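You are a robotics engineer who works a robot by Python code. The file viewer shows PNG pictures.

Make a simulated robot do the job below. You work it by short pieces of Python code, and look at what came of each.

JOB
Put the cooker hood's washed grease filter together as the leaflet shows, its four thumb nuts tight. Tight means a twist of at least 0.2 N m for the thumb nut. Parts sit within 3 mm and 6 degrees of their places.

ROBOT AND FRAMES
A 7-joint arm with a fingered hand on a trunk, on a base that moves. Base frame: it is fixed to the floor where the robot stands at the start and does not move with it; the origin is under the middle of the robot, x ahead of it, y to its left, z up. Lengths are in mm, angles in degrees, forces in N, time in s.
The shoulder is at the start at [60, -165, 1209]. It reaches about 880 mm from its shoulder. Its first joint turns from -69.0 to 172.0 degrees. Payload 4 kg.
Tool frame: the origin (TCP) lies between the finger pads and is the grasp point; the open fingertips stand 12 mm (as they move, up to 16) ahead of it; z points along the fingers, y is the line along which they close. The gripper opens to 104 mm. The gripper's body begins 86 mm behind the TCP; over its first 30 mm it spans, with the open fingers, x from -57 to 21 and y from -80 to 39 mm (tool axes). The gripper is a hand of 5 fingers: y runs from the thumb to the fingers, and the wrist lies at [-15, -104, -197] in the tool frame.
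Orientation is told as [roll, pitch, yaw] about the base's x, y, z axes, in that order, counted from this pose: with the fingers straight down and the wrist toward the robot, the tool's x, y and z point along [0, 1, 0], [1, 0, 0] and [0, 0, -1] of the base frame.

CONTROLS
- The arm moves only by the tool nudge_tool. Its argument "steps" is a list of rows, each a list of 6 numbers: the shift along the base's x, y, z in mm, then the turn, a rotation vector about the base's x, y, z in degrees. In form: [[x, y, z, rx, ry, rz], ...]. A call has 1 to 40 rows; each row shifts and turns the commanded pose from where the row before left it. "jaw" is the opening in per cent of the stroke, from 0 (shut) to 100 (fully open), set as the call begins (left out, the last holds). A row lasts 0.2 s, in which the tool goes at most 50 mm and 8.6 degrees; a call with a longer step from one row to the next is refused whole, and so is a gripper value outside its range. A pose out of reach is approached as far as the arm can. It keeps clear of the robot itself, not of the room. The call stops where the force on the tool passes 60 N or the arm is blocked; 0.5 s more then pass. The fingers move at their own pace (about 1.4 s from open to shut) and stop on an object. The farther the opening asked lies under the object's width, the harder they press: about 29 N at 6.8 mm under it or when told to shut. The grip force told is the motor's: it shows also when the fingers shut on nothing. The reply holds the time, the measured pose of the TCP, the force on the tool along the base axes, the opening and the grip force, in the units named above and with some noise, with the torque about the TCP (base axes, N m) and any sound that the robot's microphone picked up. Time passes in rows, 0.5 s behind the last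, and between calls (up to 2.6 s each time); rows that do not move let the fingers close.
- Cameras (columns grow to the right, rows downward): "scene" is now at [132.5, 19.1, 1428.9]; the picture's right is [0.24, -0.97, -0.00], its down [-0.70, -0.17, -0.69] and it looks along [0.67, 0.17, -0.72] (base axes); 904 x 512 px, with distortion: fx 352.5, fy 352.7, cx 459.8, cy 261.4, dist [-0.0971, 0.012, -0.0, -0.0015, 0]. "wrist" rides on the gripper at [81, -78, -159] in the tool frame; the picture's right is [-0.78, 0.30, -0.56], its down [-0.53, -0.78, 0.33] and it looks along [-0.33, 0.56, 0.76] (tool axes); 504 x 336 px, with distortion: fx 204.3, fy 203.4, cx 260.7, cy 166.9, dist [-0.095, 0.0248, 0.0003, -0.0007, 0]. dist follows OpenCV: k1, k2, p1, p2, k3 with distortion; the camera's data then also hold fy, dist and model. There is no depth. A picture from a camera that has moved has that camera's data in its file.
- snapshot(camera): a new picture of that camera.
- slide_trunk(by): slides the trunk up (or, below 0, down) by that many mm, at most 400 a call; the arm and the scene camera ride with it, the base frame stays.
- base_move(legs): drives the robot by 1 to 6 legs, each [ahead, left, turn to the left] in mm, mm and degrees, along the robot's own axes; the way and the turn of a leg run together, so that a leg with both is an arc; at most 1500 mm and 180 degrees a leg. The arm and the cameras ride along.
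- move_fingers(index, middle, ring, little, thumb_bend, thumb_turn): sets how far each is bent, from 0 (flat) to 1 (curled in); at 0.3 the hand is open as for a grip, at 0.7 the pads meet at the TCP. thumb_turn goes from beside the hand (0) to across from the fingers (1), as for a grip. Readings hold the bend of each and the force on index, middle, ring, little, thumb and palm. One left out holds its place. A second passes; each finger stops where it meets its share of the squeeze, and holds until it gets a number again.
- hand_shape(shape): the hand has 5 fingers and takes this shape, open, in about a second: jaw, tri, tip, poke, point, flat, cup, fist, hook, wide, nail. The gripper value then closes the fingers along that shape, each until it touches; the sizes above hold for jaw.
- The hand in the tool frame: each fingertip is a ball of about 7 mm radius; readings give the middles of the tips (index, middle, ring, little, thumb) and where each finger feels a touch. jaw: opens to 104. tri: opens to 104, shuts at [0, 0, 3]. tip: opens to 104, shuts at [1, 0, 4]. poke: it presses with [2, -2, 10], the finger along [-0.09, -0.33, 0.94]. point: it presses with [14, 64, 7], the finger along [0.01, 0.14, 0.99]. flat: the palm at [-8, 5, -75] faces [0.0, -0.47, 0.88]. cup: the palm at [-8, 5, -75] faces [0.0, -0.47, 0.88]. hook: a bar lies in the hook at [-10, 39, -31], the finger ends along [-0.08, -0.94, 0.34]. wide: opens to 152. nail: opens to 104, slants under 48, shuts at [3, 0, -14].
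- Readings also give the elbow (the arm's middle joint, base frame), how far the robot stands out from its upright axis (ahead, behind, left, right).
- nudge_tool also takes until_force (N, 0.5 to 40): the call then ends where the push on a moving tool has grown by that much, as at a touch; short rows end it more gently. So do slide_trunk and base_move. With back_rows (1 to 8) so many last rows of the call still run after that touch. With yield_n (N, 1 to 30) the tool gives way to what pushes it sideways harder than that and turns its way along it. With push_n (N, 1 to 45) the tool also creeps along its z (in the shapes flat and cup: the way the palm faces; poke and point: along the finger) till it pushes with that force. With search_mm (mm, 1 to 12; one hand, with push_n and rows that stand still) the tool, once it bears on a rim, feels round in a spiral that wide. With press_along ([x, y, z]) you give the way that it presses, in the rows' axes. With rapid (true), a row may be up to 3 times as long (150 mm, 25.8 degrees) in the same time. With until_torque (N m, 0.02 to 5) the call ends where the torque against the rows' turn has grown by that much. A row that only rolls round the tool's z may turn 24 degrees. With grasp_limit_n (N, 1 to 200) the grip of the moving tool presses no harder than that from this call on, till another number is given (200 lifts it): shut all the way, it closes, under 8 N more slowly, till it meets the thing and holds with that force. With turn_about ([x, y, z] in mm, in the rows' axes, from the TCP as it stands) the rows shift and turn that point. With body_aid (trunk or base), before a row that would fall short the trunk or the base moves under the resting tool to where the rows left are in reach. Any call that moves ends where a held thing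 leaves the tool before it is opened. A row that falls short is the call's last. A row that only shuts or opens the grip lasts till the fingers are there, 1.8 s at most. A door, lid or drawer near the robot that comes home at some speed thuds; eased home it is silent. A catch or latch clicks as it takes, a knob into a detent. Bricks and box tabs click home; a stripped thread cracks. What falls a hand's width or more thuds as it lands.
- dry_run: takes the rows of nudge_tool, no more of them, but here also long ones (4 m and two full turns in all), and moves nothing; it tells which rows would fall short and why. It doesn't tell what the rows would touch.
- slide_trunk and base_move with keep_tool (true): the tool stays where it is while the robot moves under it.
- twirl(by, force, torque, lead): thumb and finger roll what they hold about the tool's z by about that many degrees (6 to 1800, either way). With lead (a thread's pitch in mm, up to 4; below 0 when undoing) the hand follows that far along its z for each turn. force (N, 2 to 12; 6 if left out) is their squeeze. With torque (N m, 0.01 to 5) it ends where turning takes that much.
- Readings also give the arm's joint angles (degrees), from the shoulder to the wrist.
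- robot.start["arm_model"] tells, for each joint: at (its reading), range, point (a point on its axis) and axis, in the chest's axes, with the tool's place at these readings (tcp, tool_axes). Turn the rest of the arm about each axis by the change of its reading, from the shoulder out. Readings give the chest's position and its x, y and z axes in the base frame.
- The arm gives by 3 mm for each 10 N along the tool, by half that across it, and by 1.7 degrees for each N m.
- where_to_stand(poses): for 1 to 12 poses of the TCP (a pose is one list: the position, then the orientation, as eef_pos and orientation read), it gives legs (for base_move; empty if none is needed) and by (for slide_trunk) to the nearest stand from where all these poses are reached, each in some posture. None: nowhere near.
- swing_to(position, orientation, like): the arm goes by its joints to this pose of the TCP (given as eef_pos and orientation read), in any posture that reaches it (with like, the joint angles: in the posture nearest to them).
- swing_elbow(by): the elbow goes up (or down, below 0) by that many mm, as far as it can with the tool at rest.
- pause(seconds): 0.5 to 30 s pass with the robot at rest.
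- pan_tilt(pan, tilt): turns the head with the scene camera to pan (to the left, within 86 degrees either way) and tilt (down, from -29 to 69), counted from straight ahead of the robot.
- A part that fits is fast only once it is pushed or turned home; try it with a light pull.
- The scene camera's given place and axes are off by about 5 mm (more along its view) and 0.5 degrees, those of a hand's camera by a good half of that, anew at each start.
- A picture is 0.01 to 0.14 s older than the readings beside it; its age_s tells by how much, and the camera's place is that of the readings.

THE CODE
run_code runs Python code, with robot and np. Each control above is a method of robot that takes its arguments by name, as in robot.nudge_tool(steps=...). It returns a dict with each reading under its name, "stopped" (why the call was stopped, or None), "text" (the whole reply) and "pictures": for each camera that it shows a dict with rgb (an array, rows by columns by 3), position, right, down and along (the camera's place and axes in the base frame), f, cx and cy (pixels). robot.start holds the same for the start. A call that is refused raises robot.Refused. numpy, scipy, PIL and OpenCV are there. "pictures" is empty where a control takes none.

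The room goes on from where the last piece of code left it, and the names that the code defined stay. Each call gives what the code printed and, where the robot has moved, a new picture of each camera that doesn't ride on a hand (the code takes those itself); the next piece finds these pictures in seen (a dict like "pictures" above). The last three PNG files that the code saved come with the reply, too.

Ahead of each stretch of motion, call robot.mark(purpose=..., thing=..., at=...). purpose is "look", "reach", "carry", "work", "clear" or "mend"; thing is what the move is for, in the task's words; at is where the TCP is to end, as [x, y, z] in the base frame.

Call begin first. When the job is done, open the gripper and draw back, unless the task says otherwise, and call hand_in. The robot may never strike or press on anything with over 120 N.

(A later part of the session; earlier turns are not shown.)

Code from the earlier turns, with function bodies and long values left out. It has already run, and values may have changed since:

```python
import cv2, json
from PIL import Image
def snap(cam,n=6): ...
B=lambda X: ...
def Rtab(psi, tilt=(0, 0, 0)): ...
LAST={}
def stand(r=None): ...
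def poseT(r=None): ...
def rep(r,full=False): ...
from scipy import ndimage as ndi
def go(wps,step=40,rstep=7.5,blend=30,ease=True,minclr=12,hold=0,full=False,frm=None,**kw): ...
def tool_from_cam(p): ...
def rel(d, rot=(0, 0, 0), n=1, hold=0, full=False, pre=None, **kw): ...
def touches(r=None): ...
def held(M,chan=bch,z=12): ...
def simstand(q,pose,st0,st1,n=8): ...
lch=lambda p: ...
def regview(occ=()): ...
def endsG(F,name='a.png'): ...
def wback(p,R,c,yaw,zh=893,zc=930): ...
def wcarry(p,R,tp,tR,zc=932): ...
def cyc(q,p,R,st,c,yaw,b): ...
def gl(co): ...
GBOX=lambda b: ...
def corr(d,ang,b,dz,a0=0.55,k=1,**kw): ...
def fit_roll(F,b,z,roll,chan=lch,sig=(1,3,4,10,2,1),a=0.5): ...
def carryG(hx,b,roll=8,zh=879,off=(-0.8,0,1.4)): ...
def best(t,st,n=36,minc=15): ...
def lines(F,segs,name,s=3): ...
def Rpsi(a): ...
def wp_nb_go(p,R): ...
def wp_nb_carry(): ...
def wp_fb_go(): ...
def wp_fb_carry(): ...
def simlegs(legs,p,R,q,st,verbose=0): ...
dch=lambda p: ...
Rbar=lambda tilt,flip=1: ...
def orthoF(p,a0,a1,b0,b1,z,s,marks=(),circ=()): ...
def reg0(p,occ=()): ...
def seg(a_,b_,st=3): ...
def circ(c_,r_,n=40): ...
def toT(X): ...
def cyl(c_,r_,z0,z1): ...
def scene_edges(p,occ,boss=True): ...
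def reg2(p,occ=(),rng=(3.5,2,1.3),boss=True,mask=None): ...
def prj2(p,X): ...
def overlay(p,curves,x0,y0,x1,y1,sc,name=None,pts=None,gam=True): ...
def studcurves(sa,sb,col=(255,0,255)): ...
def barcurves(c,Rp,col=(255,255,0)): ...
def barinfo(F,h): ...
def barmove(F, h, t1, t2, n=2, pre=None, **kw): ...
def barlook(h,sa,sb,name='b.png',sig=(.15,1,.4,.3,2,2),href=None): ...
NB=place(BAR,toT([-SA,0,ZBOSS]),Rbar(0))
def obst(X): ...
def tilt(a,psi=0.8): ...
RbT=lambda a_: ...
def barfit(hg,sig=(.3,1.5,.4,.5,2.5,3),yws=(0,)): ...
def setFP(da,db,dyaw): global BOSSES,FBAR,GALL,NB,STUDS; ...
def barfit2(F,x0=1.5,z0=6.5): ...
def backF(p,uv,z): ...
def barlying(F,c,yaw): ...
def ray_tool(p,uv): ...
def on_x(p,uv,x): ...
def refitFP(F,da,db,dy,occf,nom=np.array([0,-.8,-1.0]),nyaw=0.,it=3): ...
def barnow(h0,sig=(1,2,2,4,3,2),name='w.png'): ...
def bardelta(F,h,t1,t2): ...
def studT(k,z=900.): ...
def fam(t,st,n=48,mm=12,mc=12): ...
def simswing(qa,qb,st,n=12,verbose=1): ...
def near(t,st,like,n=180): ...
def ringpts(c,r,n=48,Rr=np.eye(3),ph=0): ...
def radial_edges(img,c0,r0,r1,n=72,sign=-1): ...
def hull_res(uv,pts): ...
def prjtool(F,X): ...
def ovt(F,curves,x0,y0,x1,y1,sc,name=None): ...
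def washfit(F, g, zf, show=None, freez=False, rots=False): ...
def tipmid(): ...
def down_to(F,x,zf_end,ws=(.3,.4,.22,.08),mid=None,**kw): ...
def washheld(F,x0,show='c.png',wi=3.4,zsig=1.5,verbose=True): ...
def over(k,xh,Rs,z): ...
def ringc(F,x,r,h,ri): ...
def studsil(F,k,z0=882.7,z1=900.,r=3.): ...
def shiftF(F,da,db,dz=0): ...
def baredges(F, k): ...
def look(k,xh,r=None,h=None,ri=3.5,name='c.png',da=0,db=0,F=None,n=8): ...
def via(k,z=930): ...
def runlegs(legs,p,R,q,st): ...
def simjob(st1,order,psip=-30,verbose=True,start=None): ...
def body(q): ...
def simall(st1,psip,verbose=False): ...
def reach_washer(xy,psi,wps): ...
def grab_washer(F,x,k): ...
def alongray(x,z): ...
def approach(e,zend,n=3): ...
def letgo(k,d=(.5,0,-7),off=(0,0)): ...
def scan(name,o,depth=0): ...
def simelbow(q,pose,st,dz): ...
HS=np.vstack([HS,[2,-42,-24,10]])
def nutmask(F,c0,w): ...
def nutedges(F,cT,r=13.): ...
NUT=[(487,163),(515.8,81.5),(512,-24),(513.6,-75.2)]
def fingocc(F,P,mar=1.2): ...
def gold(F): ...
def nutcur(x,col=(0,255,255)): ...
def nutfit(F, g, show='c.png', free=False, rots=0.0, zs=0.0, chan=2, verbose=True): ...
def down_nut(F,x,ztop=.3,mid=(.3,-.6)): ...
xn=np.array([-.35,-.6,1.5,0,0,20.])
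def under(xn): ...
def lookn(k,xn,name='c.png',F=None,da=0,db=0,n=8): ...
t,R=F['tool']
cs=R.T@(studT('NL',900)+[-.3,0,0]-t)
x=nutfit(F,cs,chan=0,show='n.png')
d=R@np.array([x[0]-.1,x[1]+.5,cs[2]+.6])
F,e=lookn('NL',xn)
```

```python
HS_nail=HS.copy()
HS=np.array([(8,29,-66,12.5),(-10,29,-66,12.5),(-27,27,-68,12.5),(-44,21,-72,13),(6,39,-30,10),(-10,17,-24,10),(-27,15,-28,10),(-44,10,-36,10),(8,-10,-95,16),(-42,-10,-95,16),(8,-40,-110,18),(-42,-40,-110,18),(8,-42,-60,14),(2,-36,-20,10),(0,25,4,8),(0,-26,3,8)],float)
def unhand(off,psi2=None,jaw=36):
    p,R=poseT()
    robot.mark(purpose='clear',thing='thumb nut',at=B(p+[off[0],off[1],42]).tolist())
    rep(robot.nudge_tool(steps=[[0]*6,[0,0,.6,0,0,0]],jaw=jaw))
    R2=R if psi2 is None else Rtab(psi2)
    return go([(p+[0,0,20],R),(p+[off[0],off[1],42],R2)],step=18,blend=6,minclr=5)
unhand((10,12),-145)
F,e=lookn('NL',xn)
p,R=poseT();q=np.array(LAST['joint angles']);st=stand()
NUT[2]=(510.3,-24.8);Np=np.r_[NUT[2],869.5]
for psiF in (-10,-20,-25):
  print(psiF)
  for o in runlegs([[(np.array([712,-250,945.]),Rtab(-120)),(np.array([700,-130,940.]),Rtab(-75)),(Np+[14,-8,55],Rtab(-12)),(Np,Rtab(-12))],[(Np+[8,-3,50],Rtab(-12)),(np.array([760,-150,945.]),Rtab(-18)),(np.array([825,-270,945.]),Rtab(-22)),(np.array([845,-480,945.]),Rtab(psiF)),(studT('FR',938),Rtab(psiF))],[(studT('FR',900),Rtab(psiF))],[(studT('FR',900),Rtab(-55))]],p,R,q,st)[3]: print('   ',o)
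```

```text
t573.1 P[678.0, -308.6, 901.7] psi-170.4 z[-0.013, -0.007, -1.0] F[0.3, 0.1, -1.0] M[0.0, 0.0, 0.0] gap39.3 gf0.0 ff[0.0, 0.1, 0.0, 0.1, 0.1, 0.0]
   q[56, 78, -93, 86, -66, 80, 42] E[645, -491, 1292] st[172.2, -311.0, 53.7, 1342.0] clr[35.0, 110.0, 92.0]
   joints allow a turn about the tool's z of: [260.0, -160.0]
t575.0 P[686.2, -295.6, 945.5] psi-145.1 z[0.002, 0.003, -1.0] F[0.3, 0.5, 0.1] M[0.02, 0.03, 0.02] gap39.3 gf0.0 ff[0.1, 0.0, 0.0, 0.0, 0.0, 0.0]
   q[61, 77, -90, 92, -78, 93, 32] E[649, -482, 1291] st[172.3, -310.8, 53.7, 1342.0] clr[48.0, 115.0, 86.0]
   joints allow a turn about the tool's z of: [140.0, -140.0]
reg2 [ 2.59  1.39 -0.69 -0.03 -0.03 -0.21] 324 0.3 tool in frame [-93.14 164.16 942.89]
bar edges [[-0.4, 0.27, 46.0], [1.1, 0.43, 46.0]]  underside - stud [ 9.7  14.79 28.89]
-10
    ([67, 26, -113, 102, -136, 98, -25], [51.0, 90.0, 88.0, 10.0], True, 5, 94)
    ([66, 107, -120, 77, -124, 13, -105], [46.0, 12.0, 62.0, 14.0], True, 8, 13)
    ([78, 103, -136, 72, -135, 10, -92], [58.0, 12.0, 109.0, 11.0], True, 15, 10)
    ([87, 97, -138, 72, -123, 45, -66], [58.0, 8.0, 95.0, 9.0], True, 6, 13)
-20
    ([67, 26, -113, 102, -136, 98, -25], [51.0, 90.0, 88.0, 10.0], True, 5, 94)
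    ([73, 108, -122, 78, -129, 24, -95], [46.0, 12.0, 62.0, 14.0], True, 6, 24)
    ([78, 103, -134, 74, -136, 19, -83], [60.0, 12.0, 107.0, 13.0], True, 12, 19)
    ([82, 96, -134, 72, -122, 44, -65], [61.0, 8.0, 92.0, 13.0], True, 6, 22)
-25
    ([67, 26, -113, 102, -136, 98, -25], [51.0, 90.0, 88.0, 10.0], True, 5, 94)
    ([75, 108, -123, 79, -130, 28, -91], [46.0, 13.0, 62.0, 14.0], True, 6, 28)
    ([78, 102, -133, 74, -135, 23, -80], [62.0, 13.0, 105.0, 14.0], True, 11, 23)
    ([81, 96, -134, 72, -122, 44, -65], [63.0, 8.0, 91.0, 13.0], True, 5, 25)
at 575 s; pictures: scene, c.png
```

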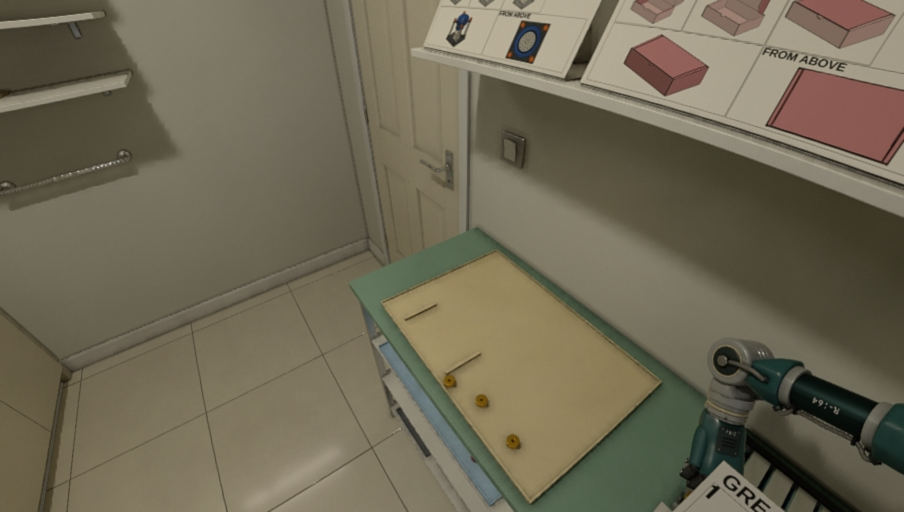

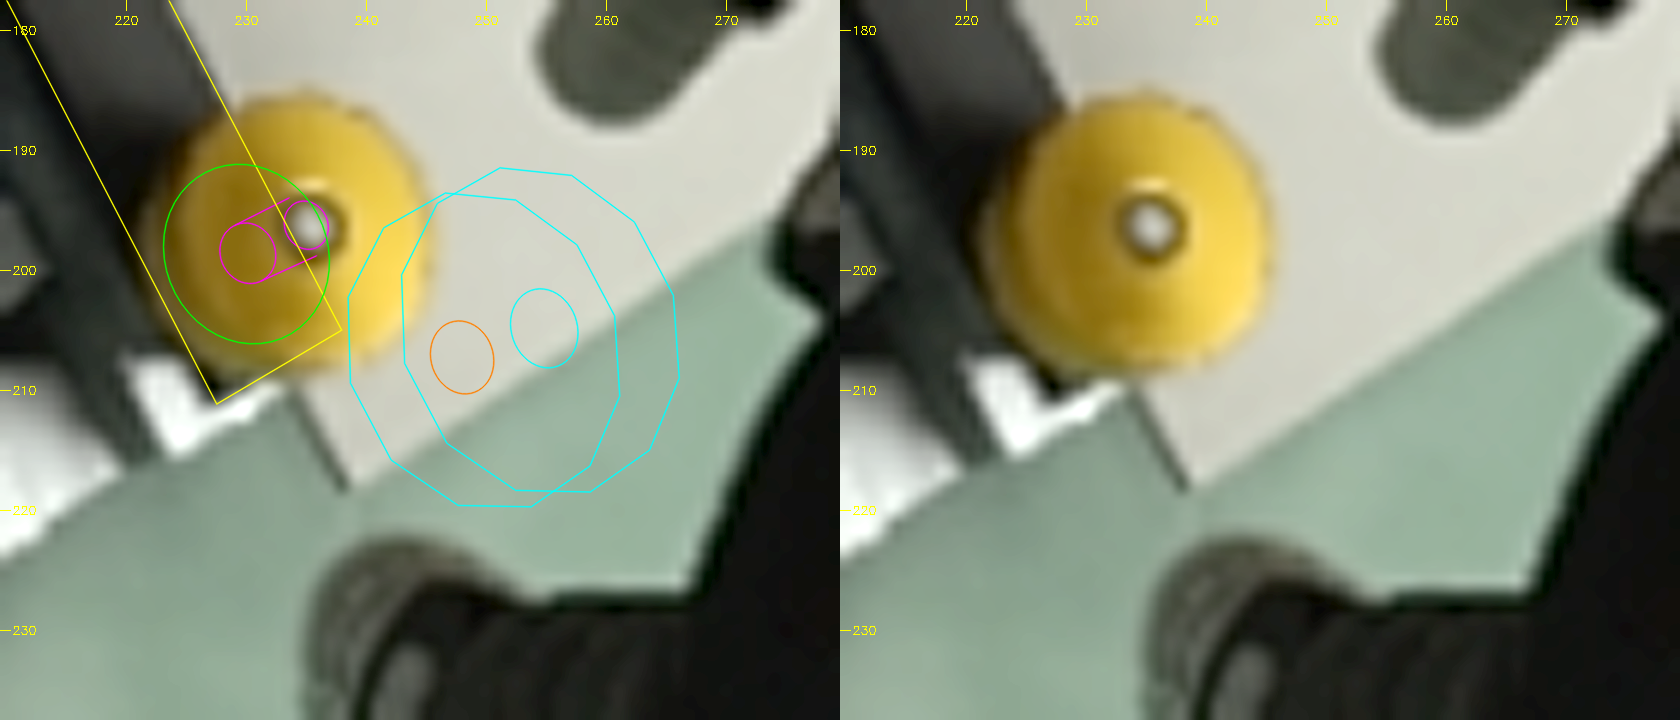

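```python
ZNT=868.5
def reach_nut(i,psi,wps):
    Rw=Rtab(psi);Np=np.r_[NUT[i],ZNT+1.0]-Rw@np.array([.3,-.6,0])
    robot.mark(purpose='reach',thing='thumb nut',at=B(Np).tolist())
    go(wps+[(Np+[12,-8,52],Rw),(Np+[0,0,24],Rw)],blend=30,jaw=38,grasp_limit_n=8)
    F=snap('wrist',8);t,R=tool_from_cam(F);x=nutfit(F,R.T@(np.r_[NUT[i],ZNT]-t));print('table',(t+R@x[:3]).round(1),tipmid())
    Image.fromarray(F['rgb']).resize((1512,1008),Image.BICUBIC).save('w.png');return F,x
F,x=reach_nut(2,-12,[(np.array([712,-240,945.]),Rtab(-120)),(np.array([700,-130,940.]),Rtab(-75))])
```

```text
t579.3 P[510.3, -25.3, 891.8] psi-11.9 z[-0.001, 0.002, -1.0] F[0.6, -0.3, 0.3] M[0.01, -0.02, -0.04] gap40.3 gf0.1 ff[0.0, 0.0, 0.1, 0.1, 0.0, 0.0]
   q[69, 28, -112, 106, -135, 101, -24] E[621, -213, 1224] st[170.1, -307.8, 53.7, 1342.9] clr[78.0, 260.0, 162.0]
   joints allow a turn about the tool's z of: [240.0, -60.0]
nut top in tool [ 0.97  0.33 23.46 -0.   -0.   20.14 12.7   8.5   2.46] res 0.17 120
table [512.3 -25.2 868.5] [-0.05 -0.45  3.35]
at 579 s; pictures: scene, c.png, w.png
```

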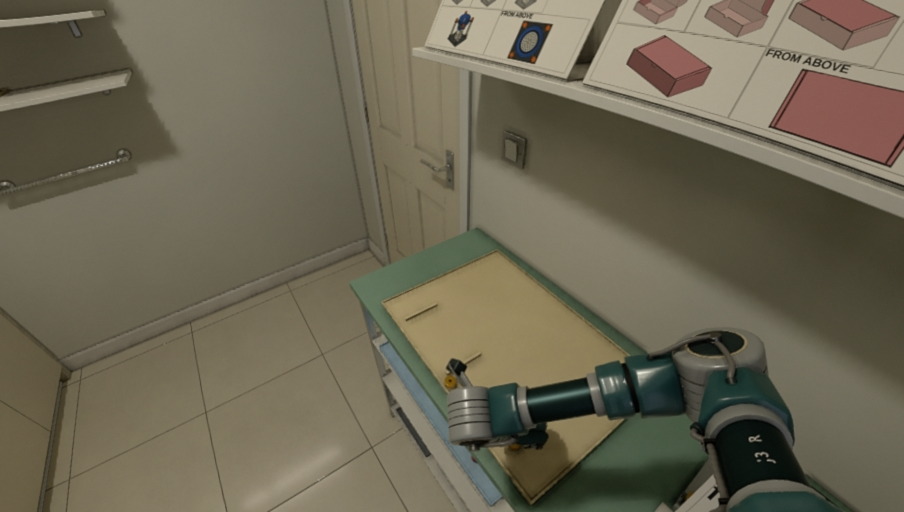

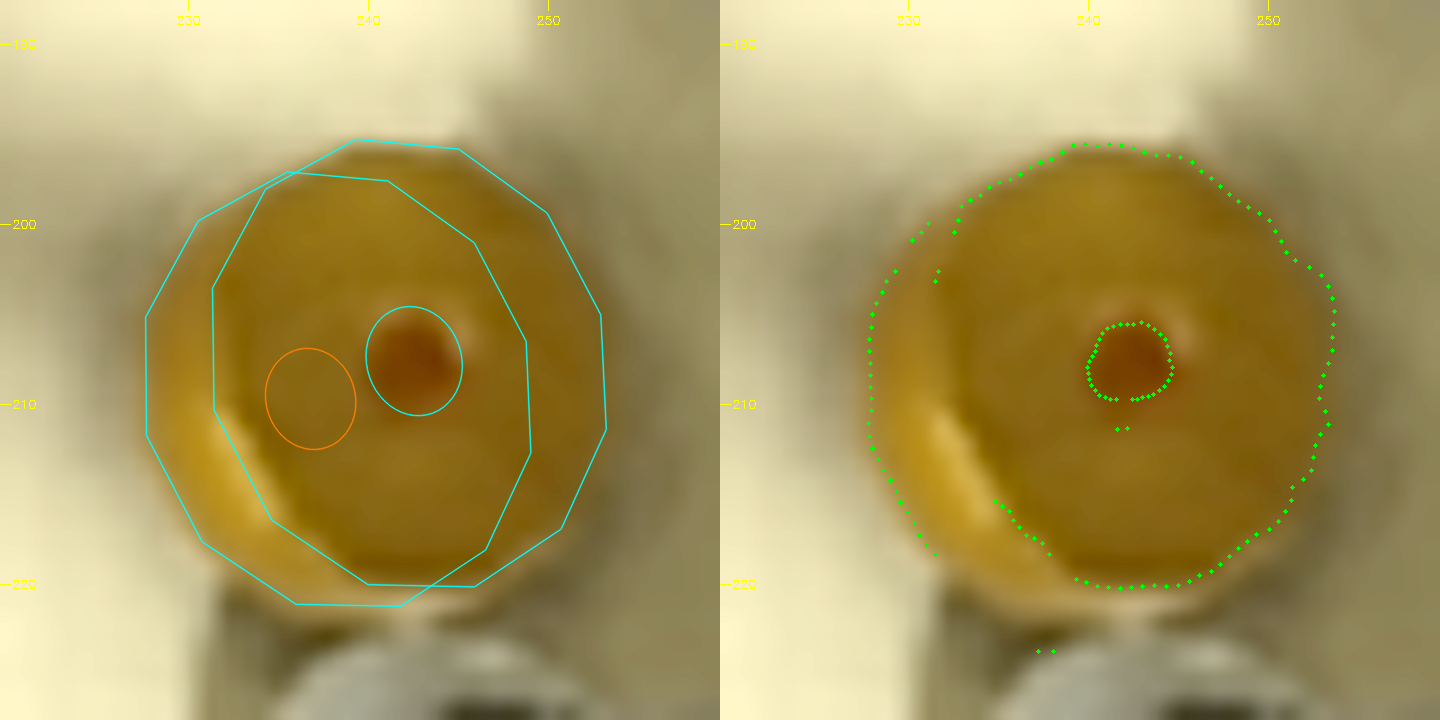

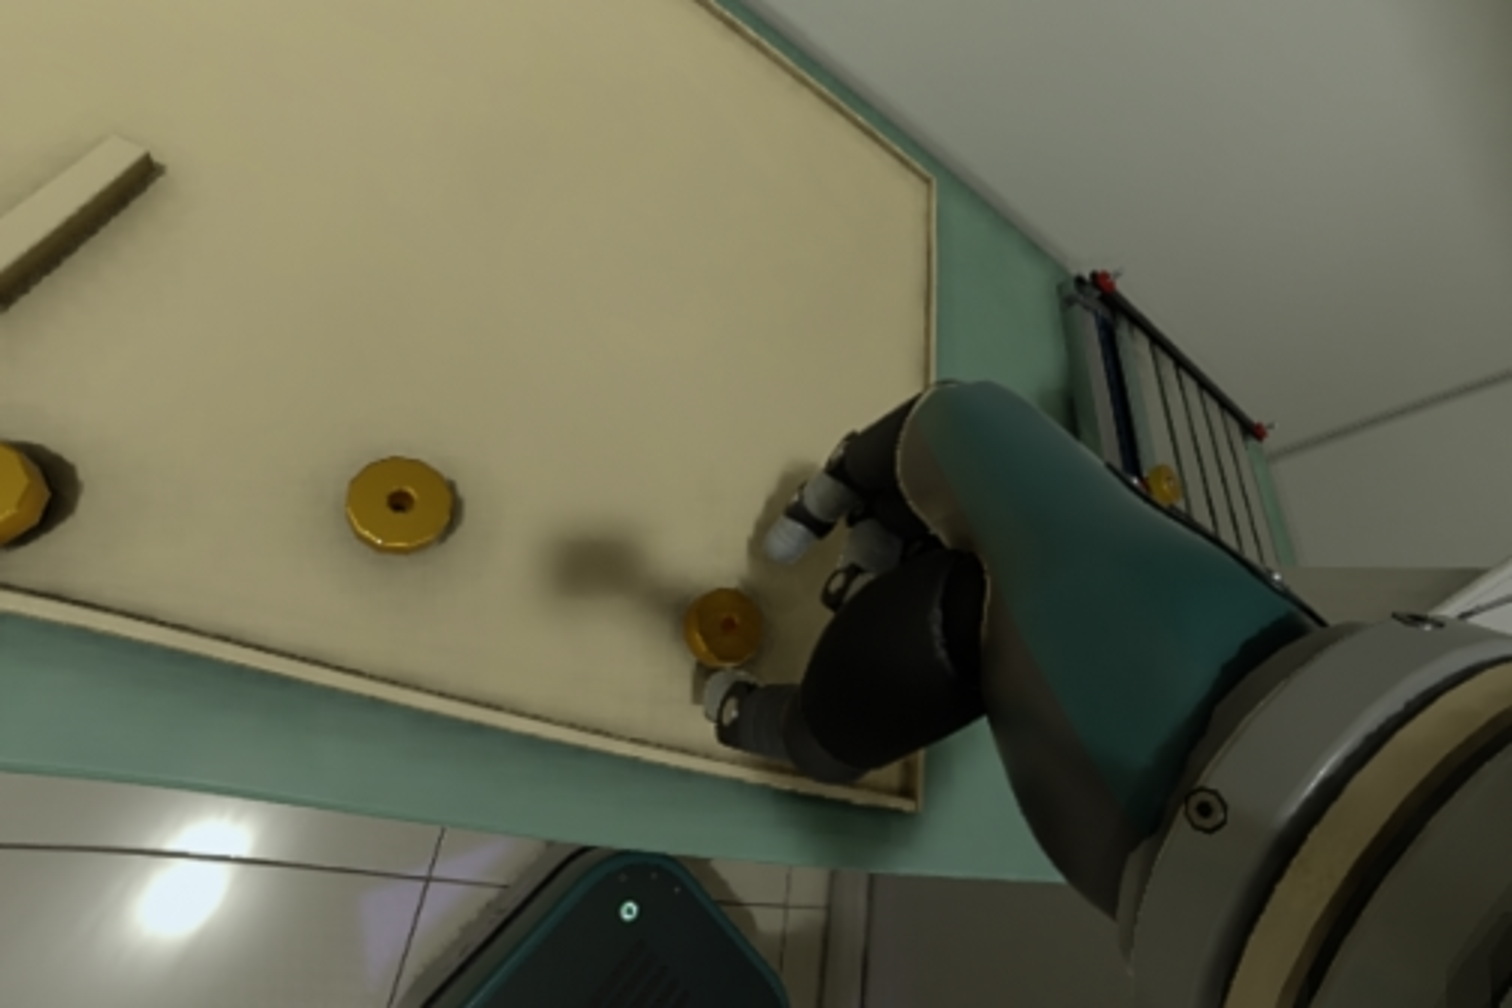

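```python
def holepx(F,g):
    I=F['rgbf'];ch=prjtool(F,g)[0];Gc=ndi.gaussian_filter(np.log(I[...,1]+8),1.3);w=4;y0,x0=int(round(ch[1])),int(round(ch[0]))
    S_=cv2.resize(Gc[y0-w:y0+w+1,x0-w:x0+w+1],None,fx=10,fy=10,interpolation=cv2.INTER_CUBIC);j=np.unravel_index(S_.argmin(),S_.shape)
    return np.array([x0-w+(j[1]+.5)/10-.5,y0-w+(j[0]+.5)/10-.5])
def onz(F,uv,z):
    o,d=ray_tool(F,uv);return o+d[0]*(z-o[2])/d[0][2]
def grab_nut(F,x,k,ztop=1.0):
    x=x.copy();x[5]=15;down_nut(F,x,ztop,mid=(.1,-.5));print(touches())
    Fa=snap('wrist',6);ha=holepx(Fa,[0,-.5,ztop]);print('before',ha.round(1),onz(Fa,ha,ztop).round(2))
    r=rep(robot.nudge_tool(steps=[[0]*6]*2,jaw=0,grasp_limit_n=8))
    robot.mark(purpose='carry',thing='thumb nut',at=B(studT(k,906)).tolist())
    r=rep(robot.nudge_tool(steps=[[0,0,z,0,0,0] for z in (2,5,8,8)]),True)
    Fb=snap('wrist',6);hb=holepx(Fb,[0,-.5,ztop]);xn=np.r_[onz(Fb,hb,ztop),0,0,20];print('held',hb.round(1),xn.round(2))
    Image.fromarray(np.hstack([ovt(V,nutcur(xn),230,182,278,230,15) for V in (Fa,Fb)])).save('c.png');return Fb,xn
F,xn=grab_nut(F,x,'FR')
```

```text
t580.4 P[512.7, -24.2, 871.0] psi-12.0 z[-0.001, 0.002, -1.0] F[-0.2, -0.8, -0.2] M[0.01, -0.0, 0.01] gap40.3 gf0.0 ff[0.0, 0.1, 0.0, 0.0, 0.0, 0.1]
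   q[67, 27, -113, 103, -136, 98, -24] E[615, -210, 1214] st[170.0, -308.0, 53.7, 1342.9] clr[70.0, 265.0, 174.0]
   joints allow a turn about the tool's z of: [270.0, -50.0]
   tips[[-0.4, 27.1, 4.0], [-9.4, -4.0, -46.7], [-25.3, -7.5, -55.9], [-35.6, -7.7, -61.7], [0.3, -28.0, 2.7]] bend[0.54, 0.93, 0.95, 0.96, 0.54, 1.0]
[None, None, None, None, None]
before [255.2 206. ] [-0.88 -1.71  1.  ]
t582.3 P[512.5, -24.2, 871.1] psi-12.0 z[-0.001, 0.002, -1.0] F[-0.1, -0.3, -0.3] M[0.01, -0.0, 0.01] gap21.5 gf7.9 ff[7.1, 0.0, 0.0, 0.0, 7.1, 0.0]
   q[67, 27, -113, 103, -136, 98, -24] E[615, -210, 1214] st[170.0, -308.0, 53.7, 1342.9] clr[70.0, 265.0, 174.0]
   mean force: [0.07, -0.05, 0.02] / touch: [[0.6, 12.2, 3.2], -, -, -, [-0.9, -13.8, 3.0]] / joints allow a turn about the tool's z of: [270.0, -50.0]
t583.5 P[511.9, -24.1, 893.9] psi-12.0 z[-0.003, 0.004, -1.0] F[-0.0, -0.3, 0.2] M[0.0, 0.03, -0.02] gap21.5 gf8.0 ff[6.9, 0.0, 0.0, 0.0, 6.8, 0.1]
   q[69, 28, -112, 106, -134, 100, -25] E[618, -213, 1225] st[170.0, -308.1, 53.7, 1342.9] clr[79.0, 259.0, 160.0]
   touch: [[1.1, 12.4, 4.3], -, -, -, [-0.6, -13.9, 3.1]] / joints allow a turn about the tool's z of: [240.0, -60.0]
   tips[[0.6, 16.0, 4.3], [-7.7, -3.4, -59.8], [-24.9, -5.1, -64.6], [-37.1, -5.8, -70.5], [0.2, -18.2, 2.5]] bend[0.62, 1.0, 1.0, 1.0, 0.61, 1.0]
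held [255.  206.6] [-0.76 -2.3   1.    0.    0.   20.  ]
at 584 s; pictures: scene, c.png
```

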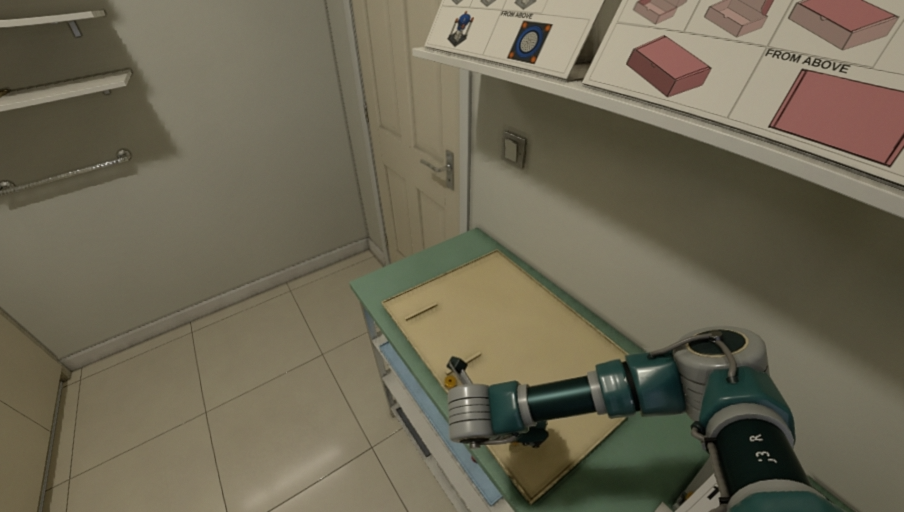

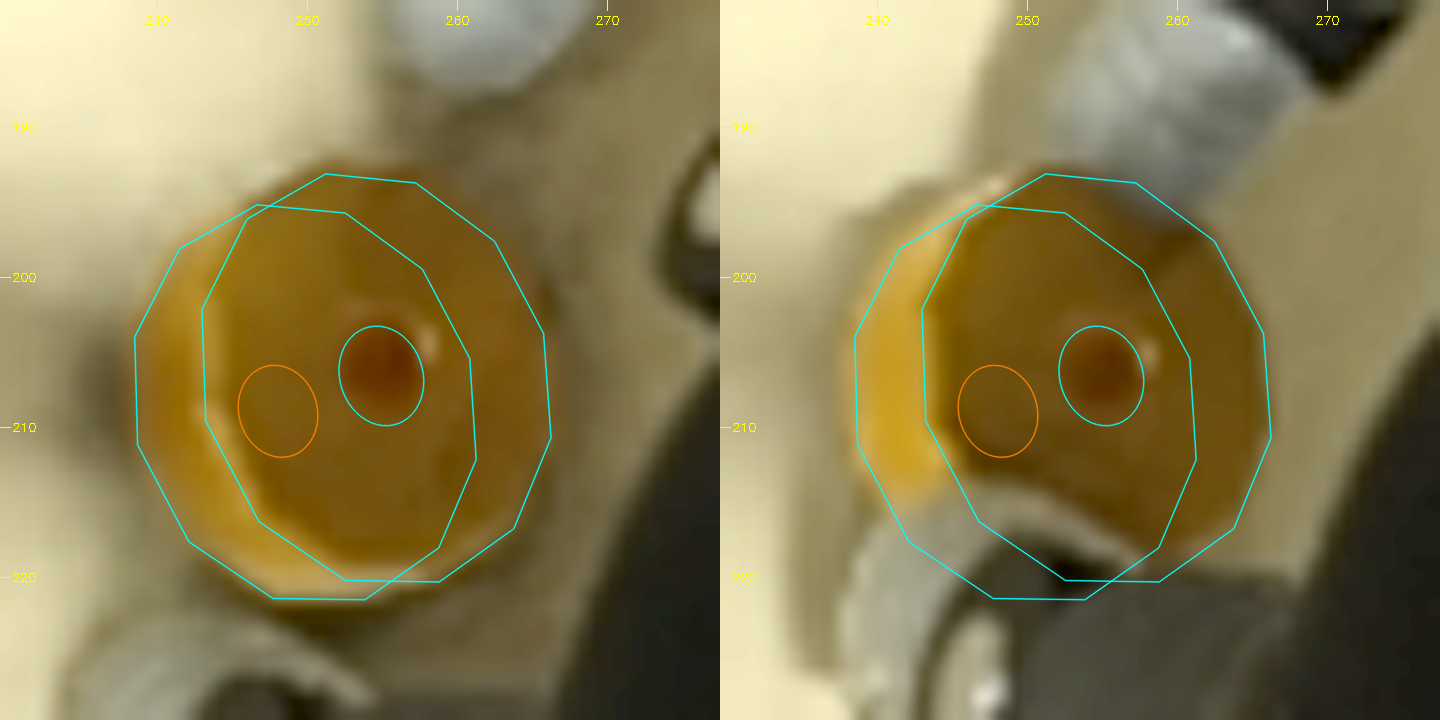

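```python
xn=np.r_[onz(F,[255.0,205.9],2.7),0,0,20];print(xn.round(2))
Rs=Rtab(-16);p,R=poseT();tgt=over('FR',under(xn),Rs,924)
go([(p+[10,-3,32],R),(np.array([760,-150,945.]),Rtab(-16)),(np.array([825,-270,945.]),Rtab(-18)),(np.array([850,-480,945.]),Rs),(tgt+[-1.5,0,0],Rs)],blend=35)
print(touches())
F,e=lookn('FR',xn)
```

```text
[-1.42 -0.89  2.7   0.    0.   20.  ]
t588.8 P[882.1, -606.5, 938.3] psi-15.7 z[0.007, -0.002, -1.0] F[0.4, 0.8, -0.1] M[-0.01, -0.01, -0.01] gap21.5 gf8.1 ff[6.8, 0.0, 0.0, 0.0, 6.7, 0.0]
   q[75, 109, -123, 79, -130, 21, -99] E[545, -628, 1360] st[172.9, -313.5, 53.7, 1345.3] clr[76.0, 12.0, 114.0]
   touch: [[0.3, 11.8, 4.4], -, -, -, [-1.4, -14.5, 2.9]] / joints allow a turn about the tool's z of: [110.0, -10.0]
[[0.3, 11.8, 4.4], None, None, None, [-1.4, -14.5, 2.9]]
reg2 [-0.    0.3  -0.62  0.   -0.   -0.1 ] 91 0.37 tool in frame [ 101.31 -148.86  936.77]
bar edges [[-2.2, 0.33, 43.0], [-1.0, 0.2, 46.0]]  underside - stud [-2.36 -0.02 21.57]
at 589 s; pictures: scene, c.png
```

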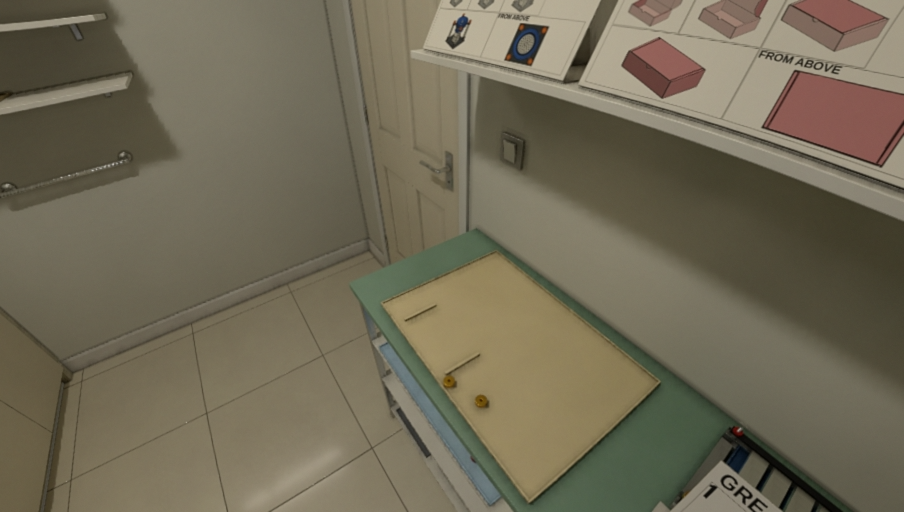

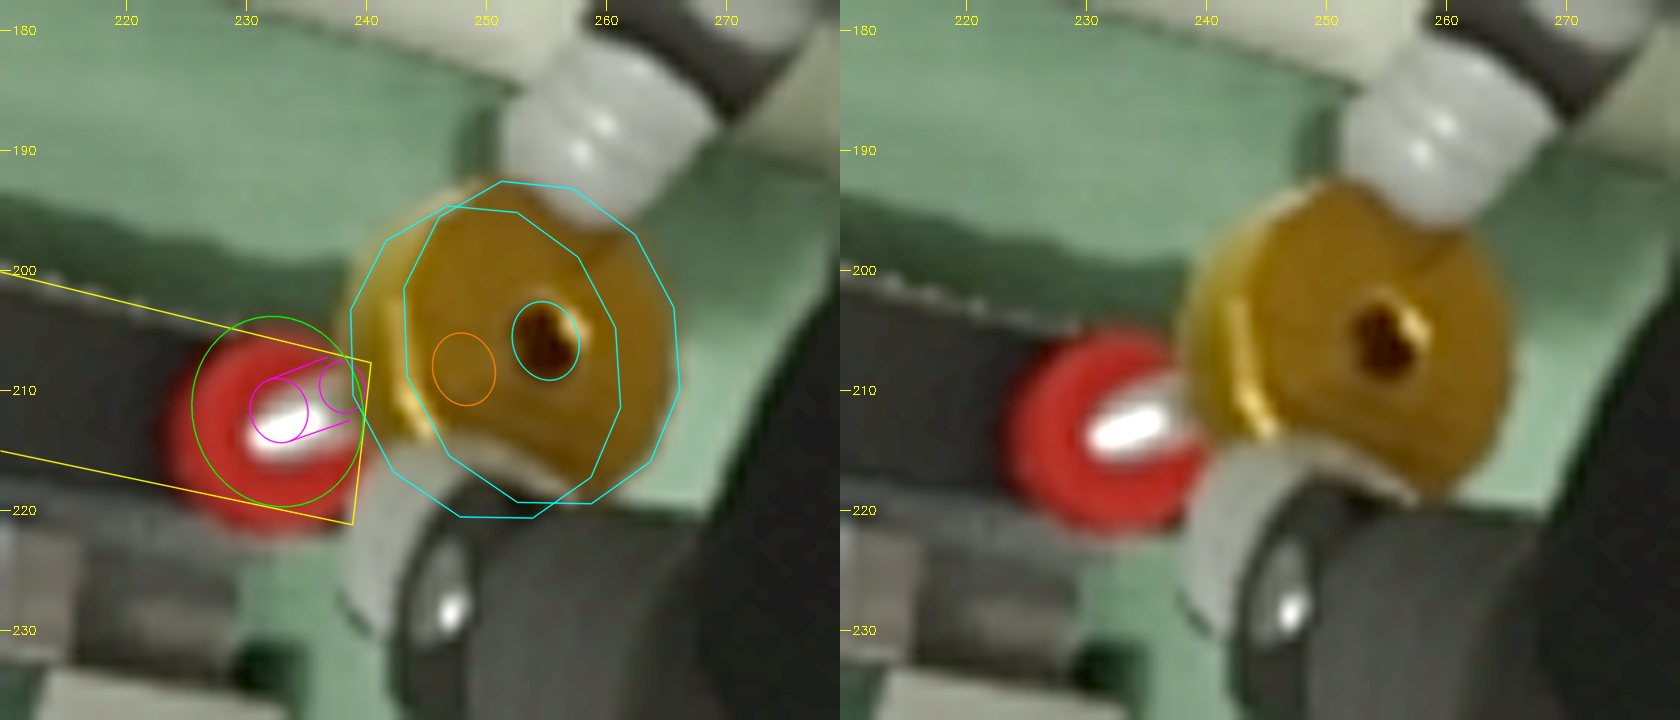

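```python
BASE={'FR':.35,'FL':-.7}
def lookf(k,xn,F=None):
    F=snap('wrist',8) if F is None else F
    F['off']=np.zeros(3);F.pop('cam',None);F.pop('tool',None);reg2(F,NB+FBAR);da=0
    for it in range(2):
        be=[b for b in baredges(F,k) if b[2]>=3 and b[1]>.1];off={0:-.45,1:.45}
        allb=baredges(F,k);m=np.mean([b[0]-off[i]*(k=='FR') for i,b in enumerate(allb) if b[2]>=3 and b[1]>.1]);dd=-(m-BASE[k]);shiftF(F,dd,0);da+=dd
    print('da',round(da,2));return lookn(k,xn,F=F,da=da)
F,e=lookf('FR',xn,F)
approach(e,4)
F,e=lookf('FR',xn)
```

```text
reg2 [-0.    0.3  -0.62  0.   -0.   -0.1 ] 91 0.37 tool in frame [ 101.31 -148.86  936.77]
da 1.95
reg2 [-0.    0.3  -0.62  0.   -0.   -0.1 ] 91 0.37 tool in frame [ 101.31 -148.86  936.77]
bar edges [[-0.2, 0.33, 43.0], [0.9, 0.2, 46.0]]  underside - stud [-0.41 -0.02 21.57]
t589.9 P[883.8, -608.7, 920.6] psi-15.7 z[0.006, -0.004, -1.0] F[0.1, 0.4, -0.6] M[-0.0, -0.01, 0.0] gap21.5 gf8.3 ff[7.1, 0.0, 0.1, 0.0, 7.2, 0.0]
   q[77, 106, -129, 76, -133, 19, -94] E[551, -621, 1351] st[173.0, -313.5, 53.7, 1345.3] clr[68.0, 10.0, 115.0]
   touch: [[0.8, 12.4, 3.5], -, -, -, [0.1, -12.7, 3.4]] / joints allow a turn about the tool's z of: [110.0, -80.0]
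reg2 [-0.   -0.03 -1.65  0.    0.   -0.13] 83 0.32 tool in frame [ 103.34 -150.61  919.31]
da 1.2
reg2 [-0.   -0.03 -1.65  0.    0.   -0.13] 83 0.32 tool in frame [ 103.34 -150.61  919.31]
bar edges [[-0.2, 0.38, 43.0], [0.9, 0.22, 46.0]]  underside - stud [ 0.88 -1.78  4.11]
at 590 s; pictures: scene, c.png
```

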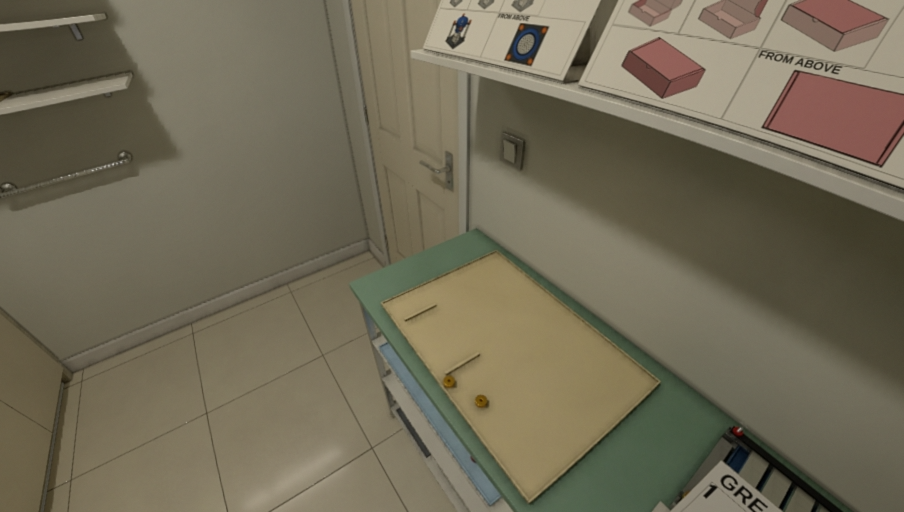

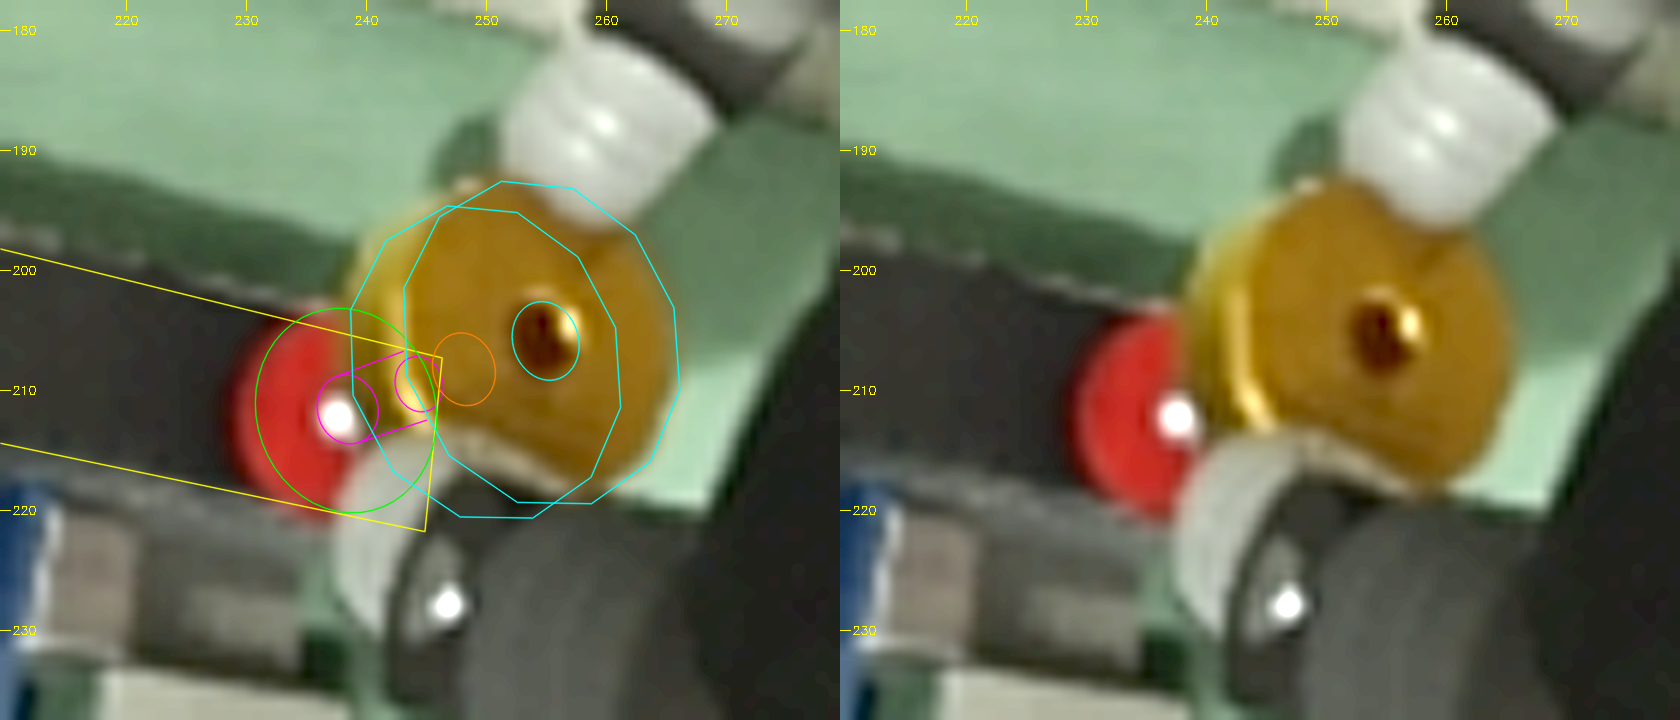

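```python
r=rel([-1.0,1.4,-14],n=7,pre=-.8,until_force=2.5);print(touches())
F,e=lookf('FR',xn)
```

```text
t592.0 P[882.8, -606.2, 911.0] psi-15.7 z[0.006, -0.004, -1.0] F[-0.4, -1.9, -0.3] M[0.01, -0.02, 0.02] gap21.7 gf8.5 ff[7.4, 0.1, 0.0, 0.1, 7.0, 0.0]
   q[79, 105, -132, 75, -136, 18, -90] E[556, -618, 1344] st[172.8, -313.7, 53.7, 1345.3] clr[63.0, 11.0, 114.0]
   STOP stopped in row 8: the force on the tool changed by as much as was asked; the commanded pose now lies on the row's line, as far along as the tool got
   touch: [[1.3, 12.1, 4.2], -, -, -, [-0.1, -11.9, 2.6]] / joints allow a turn about the tool's z of: [110.0, -70.0] / stopped in row 8: the force on the tool changed by as much as was asked; the commanded pose now lies on the row's line, as far along as the tool got
[[1.3, 12.1, 4.2], None, None, None, [-0.1, -11.9, 2.6]]
reg2 [-0.01  0.45 -0.88  0.    0.   -0.22] 82 0.31 tool in frame [ 102.36 -148.69  909.03]
da 1.25
reg2 [-0.01  0.45 -0.88  0.    0.   -0.22] 82 0.31 tool in frame [ 102.36 -148.69  909.03]
bar edges [[-0.2, 0.39, 40.0], [0.9, 0.24, 46.0]]  underside - stud [-0.03  0.13 -6.17]
at 592 s; pictures: scene, c.png
```

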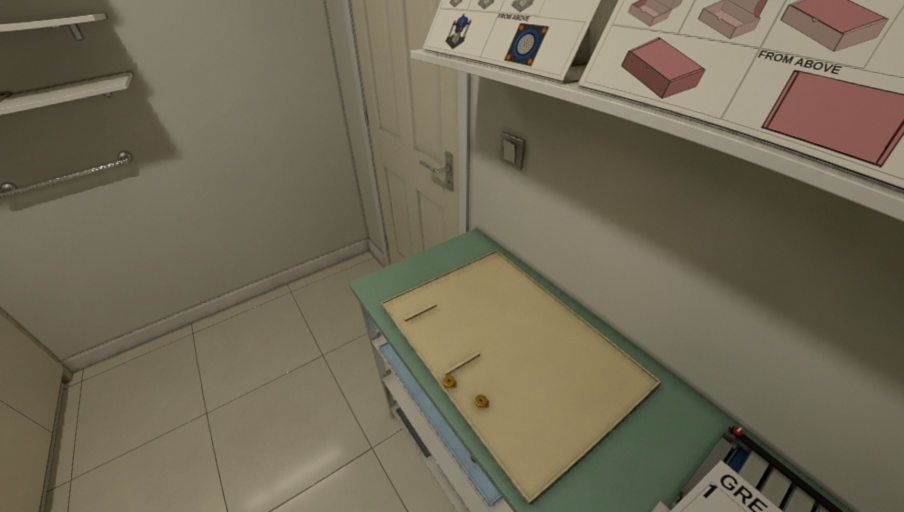

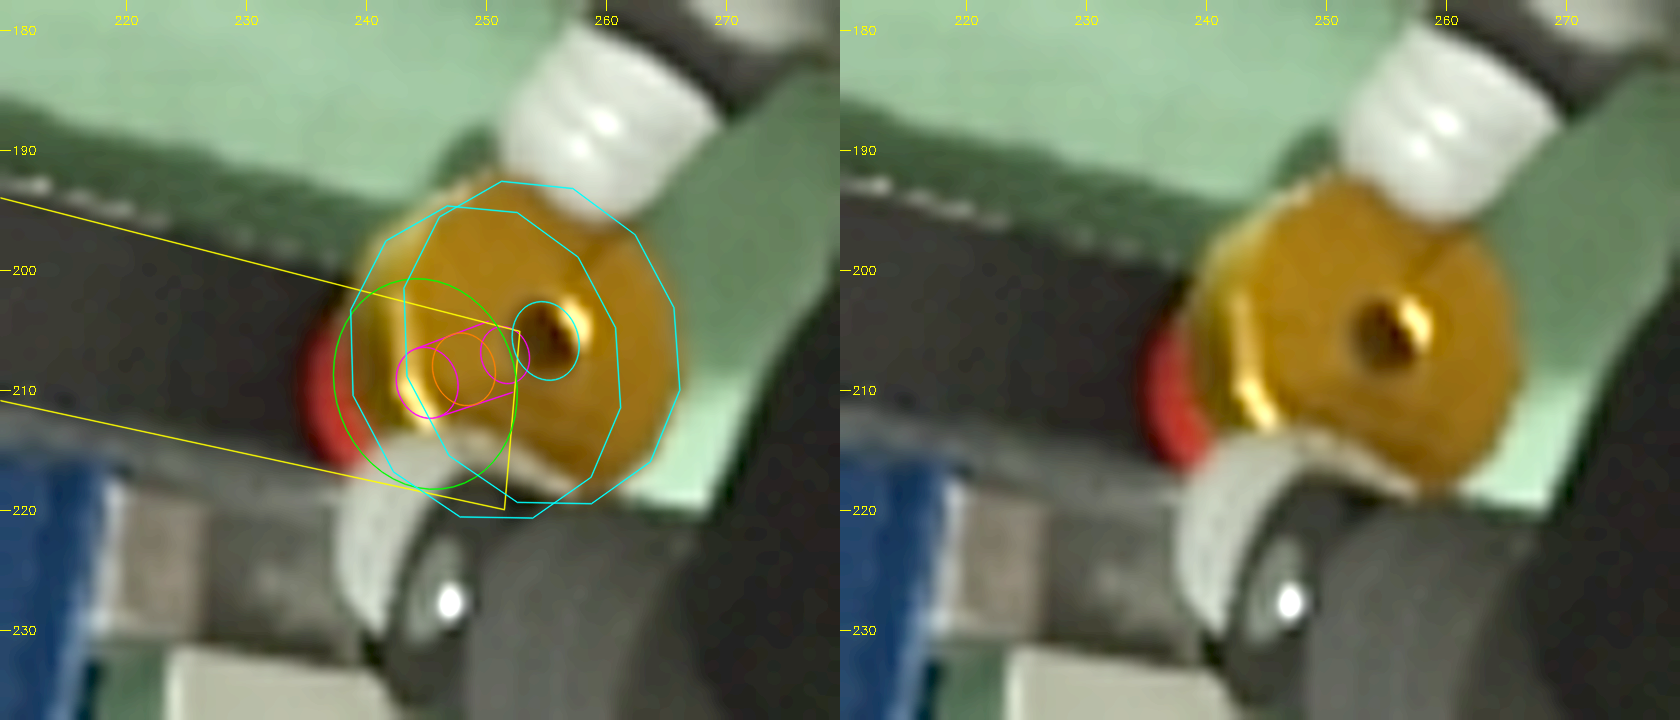

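```python
p,R=poseT()
robot.mark(purpose='work',thing='thumb nut',at=B(p+[0,0,-8]).tolist())
r=rep(robot.twirl(by=1080,force=7,lead=2.0),True)
F,e=lookf('FR',xn)
```

```text
t647.5 P[882.9, -605.7, 905.0] psi-15.7 z[0.007, -0.002, -1.0] F[0.4, -0.1, -0.4] M[-0.01, -0.01, -0.05] gap28.2 gf0.0 ff[0.1, 0.0, 0.0, 0.1, 0.0, 0.0]
   q[81, 105, -134, 75, -137, 18, -88] E[560, -614, 1344] st[172.9, -313.4, 53.7, 1345.3] clr[60.0, 11.0, 113.0]
   fingers rolled: 1084.0 / strokes: 28
   tips[[5.8, 21.9, 4.7], [-8.6, -2.2, -51.1], [-24.9, -5.0, -58.8], [-37.0, -6.4, -64.7], [-5.0, -22.2, 1.7]] bend[0.59, 0.96, 0.98, 0.98, 0.6, 1.0]
reg2 [-0.01  0.3  -1.35  0.    0.   -0.18] 81 0.37 tool in frame [ 101.47 -147.55  903.28]
da 2.2
reg2 [-0.01  0.3  -1.35  0.    0.   -0.18] 81 0.37 tool in frame [ 101.47 -147.55  903.28]
bar edges [[-0.2, 0.39, 38.0], [0.9, 0.26, 46.0]]  underside - stud [  0.04   1.29 -11.92]
at 647 s; pictures: scene, c.png
```

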